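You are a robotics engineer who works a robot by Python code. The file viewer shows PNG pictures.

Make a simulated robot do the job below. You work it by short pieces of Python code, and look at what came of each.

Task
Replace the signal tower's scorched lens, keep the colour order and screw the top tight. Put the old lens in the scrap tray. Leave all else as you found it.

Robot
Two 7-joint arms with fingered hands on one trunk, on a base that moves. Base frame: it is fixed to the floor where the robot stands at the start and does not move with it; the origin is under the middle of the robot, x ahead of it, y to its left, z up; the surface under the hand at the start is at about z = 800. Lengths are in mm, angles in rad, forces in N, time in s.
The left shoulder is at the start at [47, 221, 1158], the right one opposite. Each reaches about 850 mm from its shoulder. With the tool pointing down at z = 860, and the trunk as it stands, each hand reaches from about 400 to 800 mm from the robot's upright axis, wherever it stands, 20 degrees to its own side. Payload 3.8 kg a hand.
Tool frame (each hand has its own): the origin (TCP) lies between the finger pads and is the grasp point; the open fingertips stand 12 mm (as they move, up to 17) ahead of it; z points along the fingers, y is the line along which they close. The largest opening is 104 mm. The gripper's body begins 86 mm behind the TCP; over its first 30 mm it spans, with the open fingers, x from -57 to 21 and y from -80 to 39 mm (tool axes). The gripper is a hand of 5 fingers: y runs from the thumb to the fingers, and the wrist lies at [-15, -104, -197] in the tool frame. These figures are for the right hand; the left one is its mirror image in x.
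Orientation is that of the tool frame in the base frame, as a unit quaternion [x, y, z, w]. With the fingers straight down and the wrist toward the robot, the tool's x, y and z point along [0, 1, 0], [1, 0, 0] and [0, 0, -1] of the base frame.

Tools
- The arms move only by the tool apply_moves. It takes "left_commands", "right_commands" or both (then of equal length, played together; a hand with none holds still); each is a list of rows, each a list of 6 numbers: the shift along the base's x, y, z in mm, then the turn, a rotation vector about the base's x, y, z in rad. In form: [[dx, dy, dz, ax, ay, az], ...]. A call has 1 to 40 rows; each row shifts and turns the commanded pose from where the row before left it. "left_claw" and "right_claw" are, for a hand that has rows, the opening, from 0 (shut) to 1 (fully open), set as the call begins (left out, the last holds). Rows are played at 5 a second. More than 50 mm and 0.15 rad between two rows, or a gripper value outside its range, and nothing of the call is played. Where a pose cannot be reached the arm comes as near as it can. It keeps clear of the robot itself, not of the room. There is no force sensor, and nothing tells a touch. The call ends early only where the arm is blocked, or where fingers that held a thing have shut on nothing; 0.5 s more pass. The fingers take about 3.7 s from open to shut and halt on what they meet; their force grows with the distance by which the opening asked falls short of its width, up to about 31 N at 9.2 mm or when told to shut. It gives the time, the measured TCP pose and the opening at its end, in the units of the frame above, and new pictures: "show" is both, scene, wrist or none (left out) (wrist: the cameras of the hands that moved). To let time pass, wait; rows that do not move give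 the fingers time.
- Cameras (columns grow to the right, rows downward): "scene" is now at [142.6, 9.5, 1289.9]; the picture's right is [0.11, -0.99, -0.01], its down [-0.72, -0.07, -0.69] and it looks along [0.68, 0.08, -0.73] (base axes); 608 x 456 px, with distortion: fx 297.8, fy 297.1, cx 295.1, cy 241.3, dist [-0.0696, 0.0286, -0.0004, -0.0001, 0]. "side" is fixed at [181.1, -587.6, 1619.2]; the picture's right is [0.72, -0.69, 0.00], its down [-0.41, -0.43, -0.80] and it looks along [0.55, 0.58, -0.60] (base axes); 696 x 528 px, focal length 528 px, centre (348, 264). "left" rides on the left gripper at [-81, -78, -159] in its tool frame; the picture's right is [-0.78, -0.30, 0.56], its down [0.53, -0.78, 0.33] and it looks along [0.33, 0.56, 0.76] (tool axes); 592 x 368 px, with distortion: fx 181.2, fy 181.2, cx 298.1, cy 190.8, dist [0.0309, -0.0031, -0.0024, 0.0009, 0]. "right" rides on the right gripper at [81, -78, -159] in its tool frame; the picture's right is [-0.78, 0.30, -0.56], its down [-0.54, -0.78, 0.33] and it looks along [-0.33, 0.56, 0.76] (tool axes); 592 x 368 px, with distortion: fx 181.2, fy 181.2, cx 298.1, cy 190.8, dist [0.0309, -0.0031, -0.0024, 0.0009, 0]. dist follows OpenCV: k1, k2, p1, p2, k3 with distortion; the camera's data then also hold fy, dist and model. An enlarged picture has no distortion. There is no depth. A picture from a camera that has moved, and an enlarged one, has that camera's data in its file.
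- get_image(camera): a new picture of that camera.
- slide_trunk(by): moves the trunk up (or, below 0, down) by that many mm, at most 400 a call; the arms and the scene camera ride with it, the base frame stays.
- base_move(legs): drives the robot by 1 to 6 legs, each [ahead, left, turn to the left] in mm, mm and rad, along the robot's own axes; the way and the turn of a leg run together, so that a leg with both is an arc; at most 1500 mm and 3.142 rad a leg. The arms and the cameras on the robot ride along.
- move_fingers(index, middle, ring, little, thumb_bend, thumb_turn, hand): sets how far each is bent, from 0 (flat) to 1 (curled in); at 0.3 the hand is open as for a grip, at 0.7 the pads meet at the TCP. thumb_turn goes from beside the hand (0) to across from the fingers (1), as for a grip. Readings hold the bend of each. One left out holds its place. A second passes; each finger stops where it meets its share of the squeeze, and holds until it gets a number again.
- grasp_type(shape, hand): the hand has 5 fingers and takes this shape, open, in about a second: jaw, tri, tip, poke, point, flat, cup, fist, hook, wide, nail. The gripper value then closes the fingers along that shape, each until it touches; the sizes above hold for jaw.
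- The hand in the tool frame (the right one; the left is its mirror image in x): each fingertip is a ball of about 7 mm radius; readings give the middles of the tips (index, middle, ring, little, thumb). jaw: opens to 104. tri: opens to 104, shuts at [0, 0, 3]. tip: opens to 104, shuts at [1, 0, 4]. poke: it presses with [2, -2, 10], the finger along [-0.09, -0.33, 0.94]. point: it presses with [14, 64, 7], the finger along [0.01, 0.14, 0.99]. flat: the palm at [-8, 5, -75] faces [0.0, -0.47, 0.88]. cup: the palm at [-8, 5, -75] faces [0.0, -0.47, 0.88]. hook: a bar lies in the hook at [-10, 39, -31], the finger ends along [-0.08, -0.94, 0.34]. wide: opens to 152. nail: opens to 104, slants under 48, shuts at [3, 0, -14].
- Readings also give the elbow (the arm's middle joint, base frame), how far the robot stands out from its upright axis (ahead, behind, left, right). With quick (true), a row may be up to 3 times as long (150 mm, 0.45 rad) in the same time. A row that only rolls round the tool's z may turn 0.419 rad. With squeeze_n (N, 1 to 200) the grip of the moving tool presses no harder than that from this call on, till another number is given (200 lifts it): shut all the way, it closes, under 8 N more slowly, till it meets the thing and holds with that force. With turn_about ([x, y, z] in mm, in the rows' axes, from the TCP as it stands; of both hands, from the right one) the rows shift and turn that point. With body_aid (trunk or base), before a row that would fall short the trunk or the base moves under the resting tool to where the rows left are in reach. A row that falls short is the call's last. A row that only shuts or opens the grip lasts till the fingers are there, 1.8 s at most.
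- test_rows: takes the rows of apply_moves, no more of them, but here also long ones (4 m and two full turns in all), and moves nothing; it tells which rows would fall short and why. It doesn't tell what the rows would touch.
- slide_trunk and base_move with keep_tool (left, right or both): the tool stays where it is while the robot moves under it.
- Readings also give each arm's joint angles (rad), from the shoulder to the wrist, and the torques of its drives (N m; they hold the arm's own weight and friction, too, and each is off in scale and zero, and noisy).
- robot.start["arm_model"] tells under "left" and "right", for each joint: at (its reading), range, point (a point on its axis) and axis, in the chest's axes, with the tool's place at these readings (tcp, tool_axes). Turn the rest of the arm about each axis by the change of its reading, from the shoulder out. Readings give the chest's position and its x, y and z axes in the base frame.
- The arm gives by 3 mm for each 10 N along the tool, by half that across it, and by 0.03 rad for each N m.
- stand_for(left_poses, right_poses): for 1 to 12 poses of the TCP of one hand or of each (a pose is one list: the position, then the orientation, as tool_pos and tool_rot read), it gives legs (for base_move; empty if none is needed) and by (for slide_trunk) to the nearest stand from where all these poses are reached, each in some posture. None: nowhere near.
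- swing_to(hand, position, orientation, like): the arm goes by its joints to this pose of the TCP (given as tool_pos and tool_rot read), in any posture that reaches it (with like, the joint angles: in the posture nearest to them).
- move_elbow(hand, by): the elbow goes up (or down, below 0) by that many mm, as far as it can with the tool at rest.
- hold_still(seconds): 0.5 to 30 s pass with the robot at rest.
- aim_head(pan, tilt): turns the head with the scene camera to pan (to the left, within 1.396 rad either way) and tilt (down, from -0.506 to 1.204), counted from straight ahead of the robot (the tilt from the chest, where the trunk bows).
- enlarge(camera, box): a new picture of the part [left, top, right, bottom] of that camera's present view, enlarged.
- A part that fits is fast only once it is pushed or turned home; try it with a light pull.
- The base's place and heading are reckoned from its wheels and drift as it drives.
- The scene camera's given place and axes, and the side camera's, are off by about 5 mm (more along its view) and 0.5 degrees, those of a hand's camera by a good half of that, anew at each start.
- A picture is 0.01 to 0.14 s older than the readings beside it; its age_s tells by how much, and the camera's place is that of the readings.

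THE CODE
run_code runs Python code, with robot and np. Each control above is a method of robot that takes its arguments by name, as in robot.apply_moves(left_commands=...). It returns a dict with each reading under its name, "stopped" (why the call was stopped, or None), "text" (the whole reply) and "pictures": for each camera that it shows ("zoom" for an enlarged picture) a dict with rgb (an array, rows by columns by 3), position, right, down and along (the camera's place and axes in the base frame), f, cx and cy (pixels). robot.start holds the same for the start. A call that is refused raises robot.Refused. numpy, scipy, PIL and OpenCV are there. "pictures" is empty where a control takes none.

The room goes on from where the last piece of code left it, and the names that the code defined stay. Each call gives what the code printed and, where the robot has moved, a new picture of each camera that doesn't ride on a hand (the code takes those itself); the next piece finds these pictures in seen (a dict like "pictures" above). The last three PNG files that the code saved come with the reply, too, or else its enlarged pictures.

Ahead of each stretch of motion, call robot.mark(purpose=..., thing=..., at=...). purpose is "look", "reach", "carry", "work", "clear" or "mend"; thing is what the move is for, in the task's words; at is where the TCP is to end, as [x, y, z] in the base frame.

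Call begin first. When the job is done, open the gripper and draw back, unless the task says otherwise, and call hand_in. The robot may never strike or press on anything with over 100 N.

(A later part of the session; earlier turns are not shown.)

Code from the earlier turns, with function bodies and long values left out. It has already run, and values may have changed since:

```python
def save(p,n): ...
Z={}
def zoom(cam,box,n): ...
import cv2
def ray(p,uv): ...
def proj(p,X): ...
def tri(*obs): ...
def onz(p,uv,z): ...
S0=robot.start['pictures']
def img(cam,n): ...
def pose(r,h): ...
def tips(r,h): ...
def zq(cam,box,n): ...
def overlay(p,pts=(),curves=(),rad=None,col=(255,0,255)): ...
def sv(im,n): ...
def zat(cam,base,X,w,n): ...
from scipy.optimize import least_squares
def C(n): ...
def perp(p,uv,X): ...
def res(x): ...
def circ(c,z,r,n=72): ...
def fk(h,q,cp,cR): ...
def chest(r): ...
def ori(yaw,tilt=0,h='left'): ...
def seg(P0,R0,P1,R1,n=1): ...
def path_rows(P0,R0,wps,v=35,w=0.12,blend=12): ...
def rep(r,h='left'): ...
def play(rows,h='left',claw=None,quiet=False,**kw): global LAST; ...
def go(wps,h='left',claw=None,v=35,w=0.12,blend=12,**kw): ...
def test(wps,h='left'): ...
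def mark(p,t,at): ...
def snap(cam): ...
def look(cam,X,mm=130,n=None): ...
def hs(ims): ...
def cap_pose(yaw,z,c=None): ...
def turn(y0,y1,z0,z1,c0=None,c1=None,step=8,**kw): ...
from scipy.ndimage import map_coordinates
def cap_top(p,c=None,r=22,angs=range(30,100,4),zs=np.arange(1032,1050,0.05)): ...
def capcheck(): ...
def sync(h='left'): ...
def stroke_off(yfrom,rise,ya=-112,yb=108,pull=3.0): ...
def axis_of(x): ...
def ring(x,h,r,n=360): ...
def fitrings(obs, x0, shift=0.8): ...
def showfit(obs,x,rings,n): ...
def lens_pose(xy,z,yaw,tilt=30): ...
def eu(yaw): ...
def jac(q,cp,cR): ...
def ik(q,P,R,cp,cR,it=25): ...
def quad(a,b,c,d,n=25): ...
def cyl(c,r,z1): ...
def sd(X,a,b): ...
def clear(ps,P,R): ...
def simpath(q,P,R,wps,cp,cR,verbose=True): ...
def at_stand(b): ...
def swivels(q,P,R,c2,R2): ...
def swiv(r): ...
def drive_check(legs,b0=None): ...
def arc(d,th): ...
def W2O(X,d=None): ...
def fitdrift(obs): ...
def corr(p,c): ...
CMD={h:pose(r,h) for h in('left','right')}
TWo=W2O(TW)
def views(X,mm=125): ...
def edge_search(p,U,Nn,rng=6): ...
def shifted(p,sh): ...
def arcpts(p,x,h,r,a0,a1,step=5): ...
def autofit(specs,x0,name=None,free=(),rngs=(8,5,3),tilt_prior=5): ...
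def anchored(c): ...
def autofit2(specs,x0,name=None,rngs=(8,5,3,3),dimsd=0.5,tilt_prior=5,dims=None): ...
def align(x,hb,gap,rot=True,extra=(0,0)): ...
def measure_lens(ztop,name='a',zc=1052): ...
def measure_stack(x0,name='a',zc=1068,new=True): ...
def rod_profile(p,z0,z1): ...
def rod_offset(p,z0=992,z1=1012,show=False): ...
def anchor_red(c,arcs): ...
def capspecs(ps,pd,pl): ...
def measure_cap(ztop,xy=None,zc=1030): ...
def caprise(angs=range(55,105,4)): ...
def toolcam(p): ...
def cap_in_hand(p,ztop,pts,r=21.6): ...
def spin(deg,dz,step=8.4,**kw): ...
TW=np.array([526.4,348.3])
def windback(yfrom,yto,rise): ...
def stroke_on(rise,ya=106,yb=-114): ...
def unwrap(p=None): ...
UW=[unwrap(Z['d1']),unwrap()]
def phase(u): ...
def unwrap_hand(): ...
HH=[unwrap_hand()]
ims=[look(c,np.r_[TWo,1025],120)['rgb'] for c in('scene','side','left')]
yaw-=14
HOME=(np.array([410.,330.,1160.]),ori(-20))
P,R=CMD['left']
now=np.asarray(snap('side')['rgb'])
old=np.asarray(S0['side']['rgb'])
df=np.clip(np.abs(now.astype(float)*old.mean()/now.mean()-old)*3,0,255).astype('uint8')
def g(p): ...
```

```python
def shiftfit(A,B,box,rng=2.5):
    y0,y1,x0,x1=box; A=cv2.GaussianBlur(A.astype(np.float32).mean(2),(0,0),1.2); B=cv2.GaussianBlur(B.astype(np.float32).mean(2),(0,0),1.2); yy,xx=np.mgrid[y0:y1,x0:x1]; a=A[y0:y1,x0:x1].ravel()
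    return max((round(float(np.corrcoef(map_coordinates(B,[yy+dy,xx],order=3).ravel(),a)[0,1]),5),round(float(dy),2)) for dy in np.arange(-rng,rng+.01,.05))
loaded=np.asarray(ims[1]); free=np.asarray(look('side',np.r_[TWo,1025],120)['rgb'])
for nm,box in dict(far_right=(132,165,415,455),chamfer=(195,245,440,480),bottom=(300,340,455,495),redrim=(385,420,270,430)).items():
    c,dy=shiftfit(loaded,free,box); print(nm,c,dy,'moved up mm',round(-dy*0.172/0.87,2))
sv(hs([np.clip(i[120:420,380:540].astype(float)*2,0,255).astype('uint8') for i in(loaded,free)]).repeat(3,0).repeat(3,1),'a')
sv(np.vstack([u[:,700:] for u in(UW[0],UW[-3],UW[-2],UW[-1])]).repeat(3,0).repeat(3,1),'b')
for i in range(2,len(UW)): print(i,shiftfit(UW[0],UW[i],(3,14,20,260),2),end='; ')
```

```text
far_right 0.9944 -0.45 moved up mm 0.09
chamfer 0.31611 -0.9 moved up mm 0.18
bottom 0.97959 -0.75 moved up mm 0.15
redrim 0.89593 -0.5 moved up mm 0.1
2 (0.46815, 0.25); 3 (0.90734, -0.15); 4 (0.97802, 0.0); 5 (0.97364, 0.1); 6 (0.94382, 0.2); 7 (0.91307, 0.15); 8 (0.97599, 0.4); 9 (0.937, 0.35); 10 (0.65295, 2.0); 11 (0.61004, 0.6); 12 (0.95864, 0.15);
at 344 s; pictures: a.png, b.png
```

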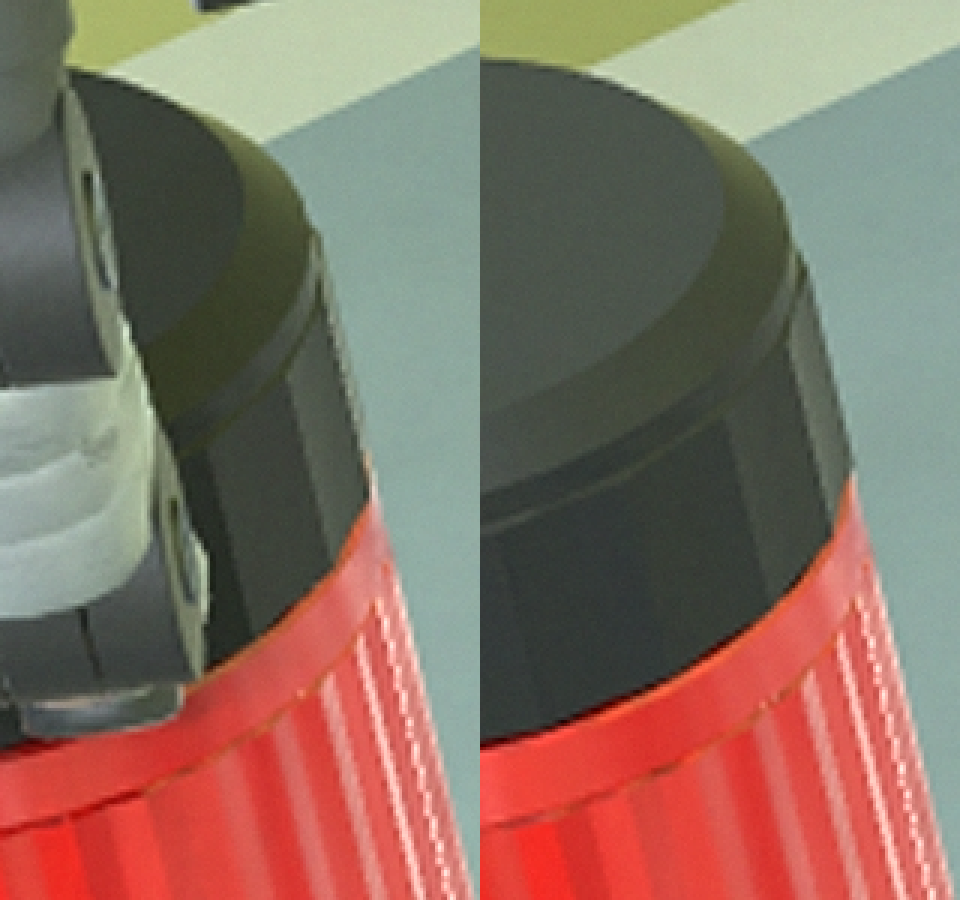

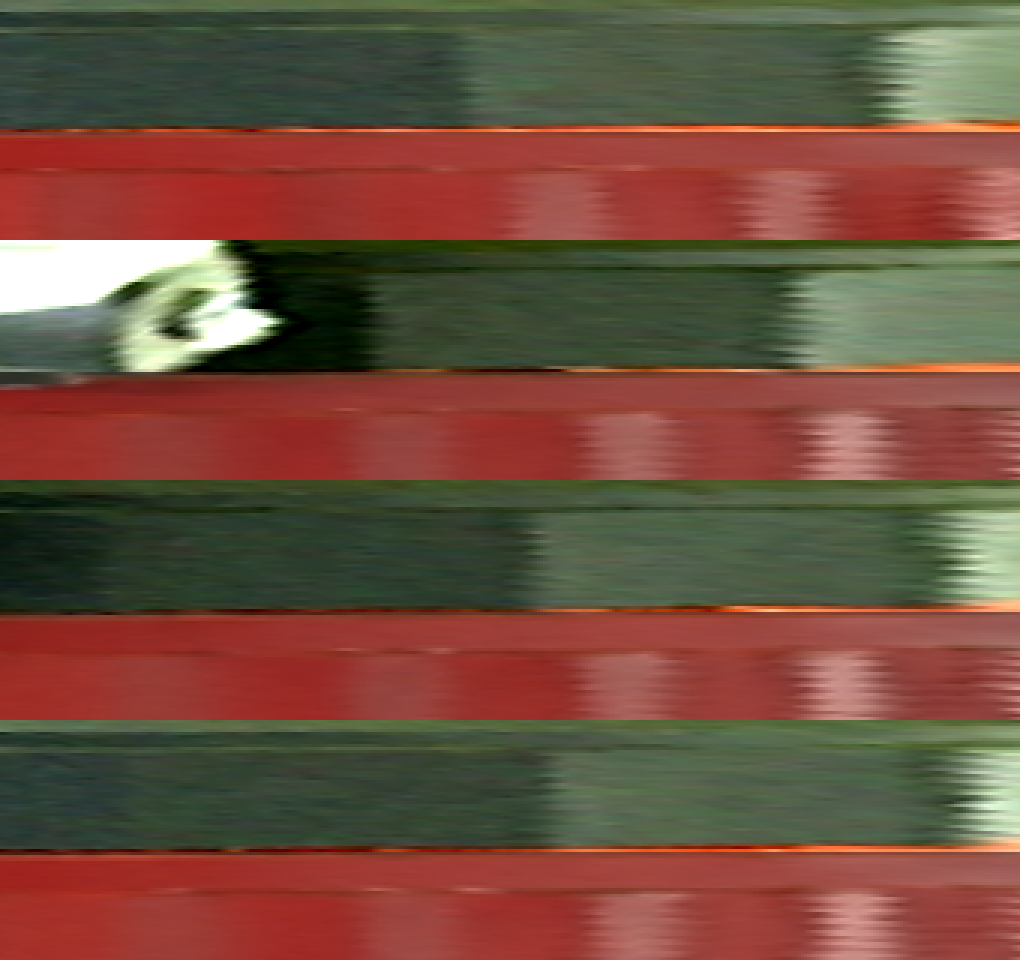

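```python
p0=phase(unwrap()); r=robot.hold_still(seconds=3); print(p0,phase(unwrap()),caprise(),r['left_grip_width'],r['right_grip_width'])
```

```text
0.5577664815093646 0.5388639830838431 -0.05 103.7 103.7
at 347 s; pictures: scene, side, 542_zoom.png, 544_zoom.png, 545_zoom.png
```

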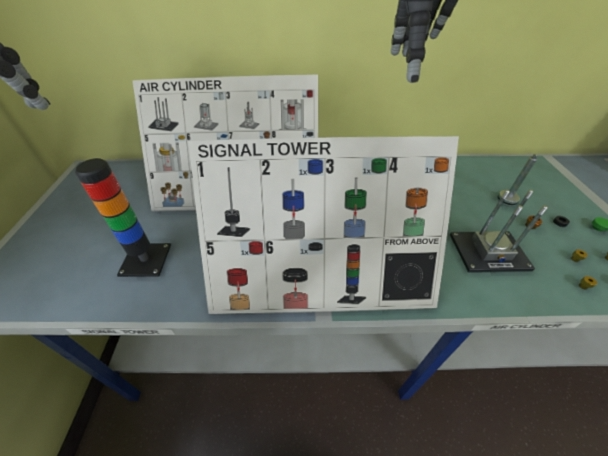

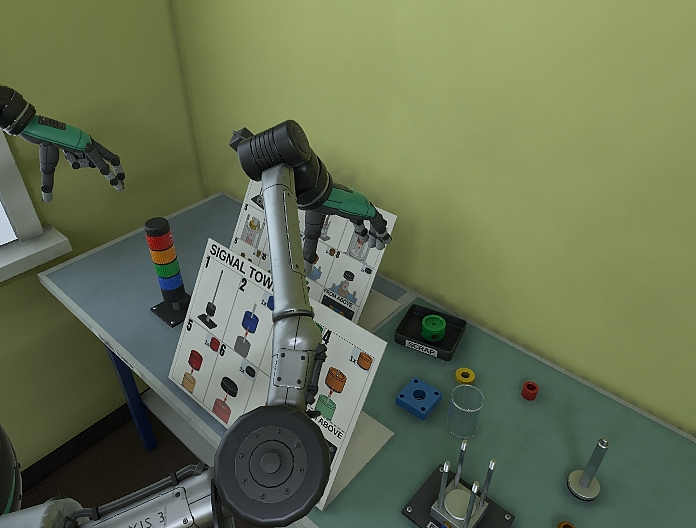

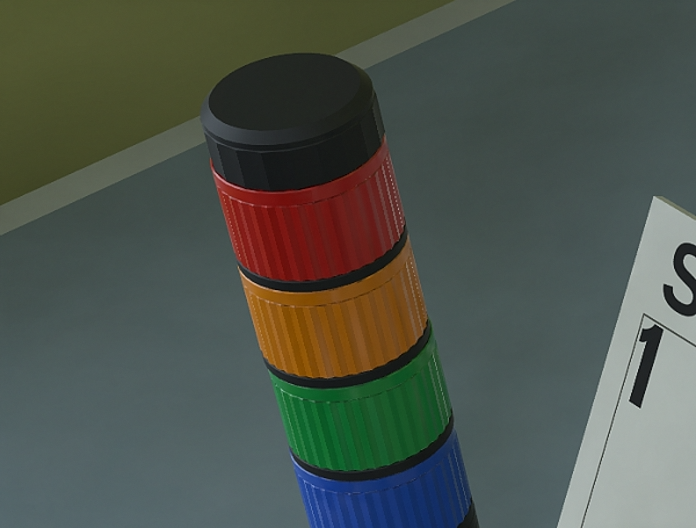

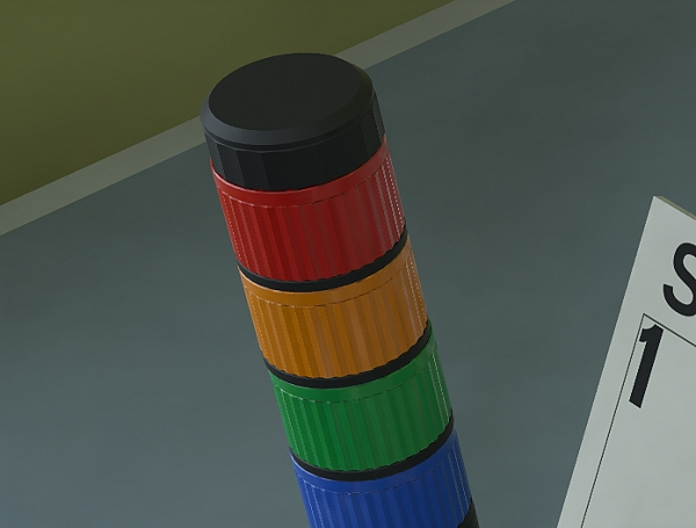

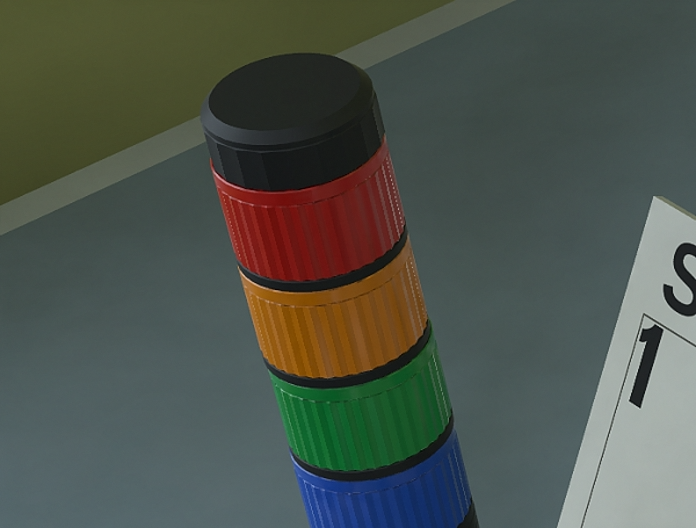

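Request:
hand_in()

```text
Handed in.
```

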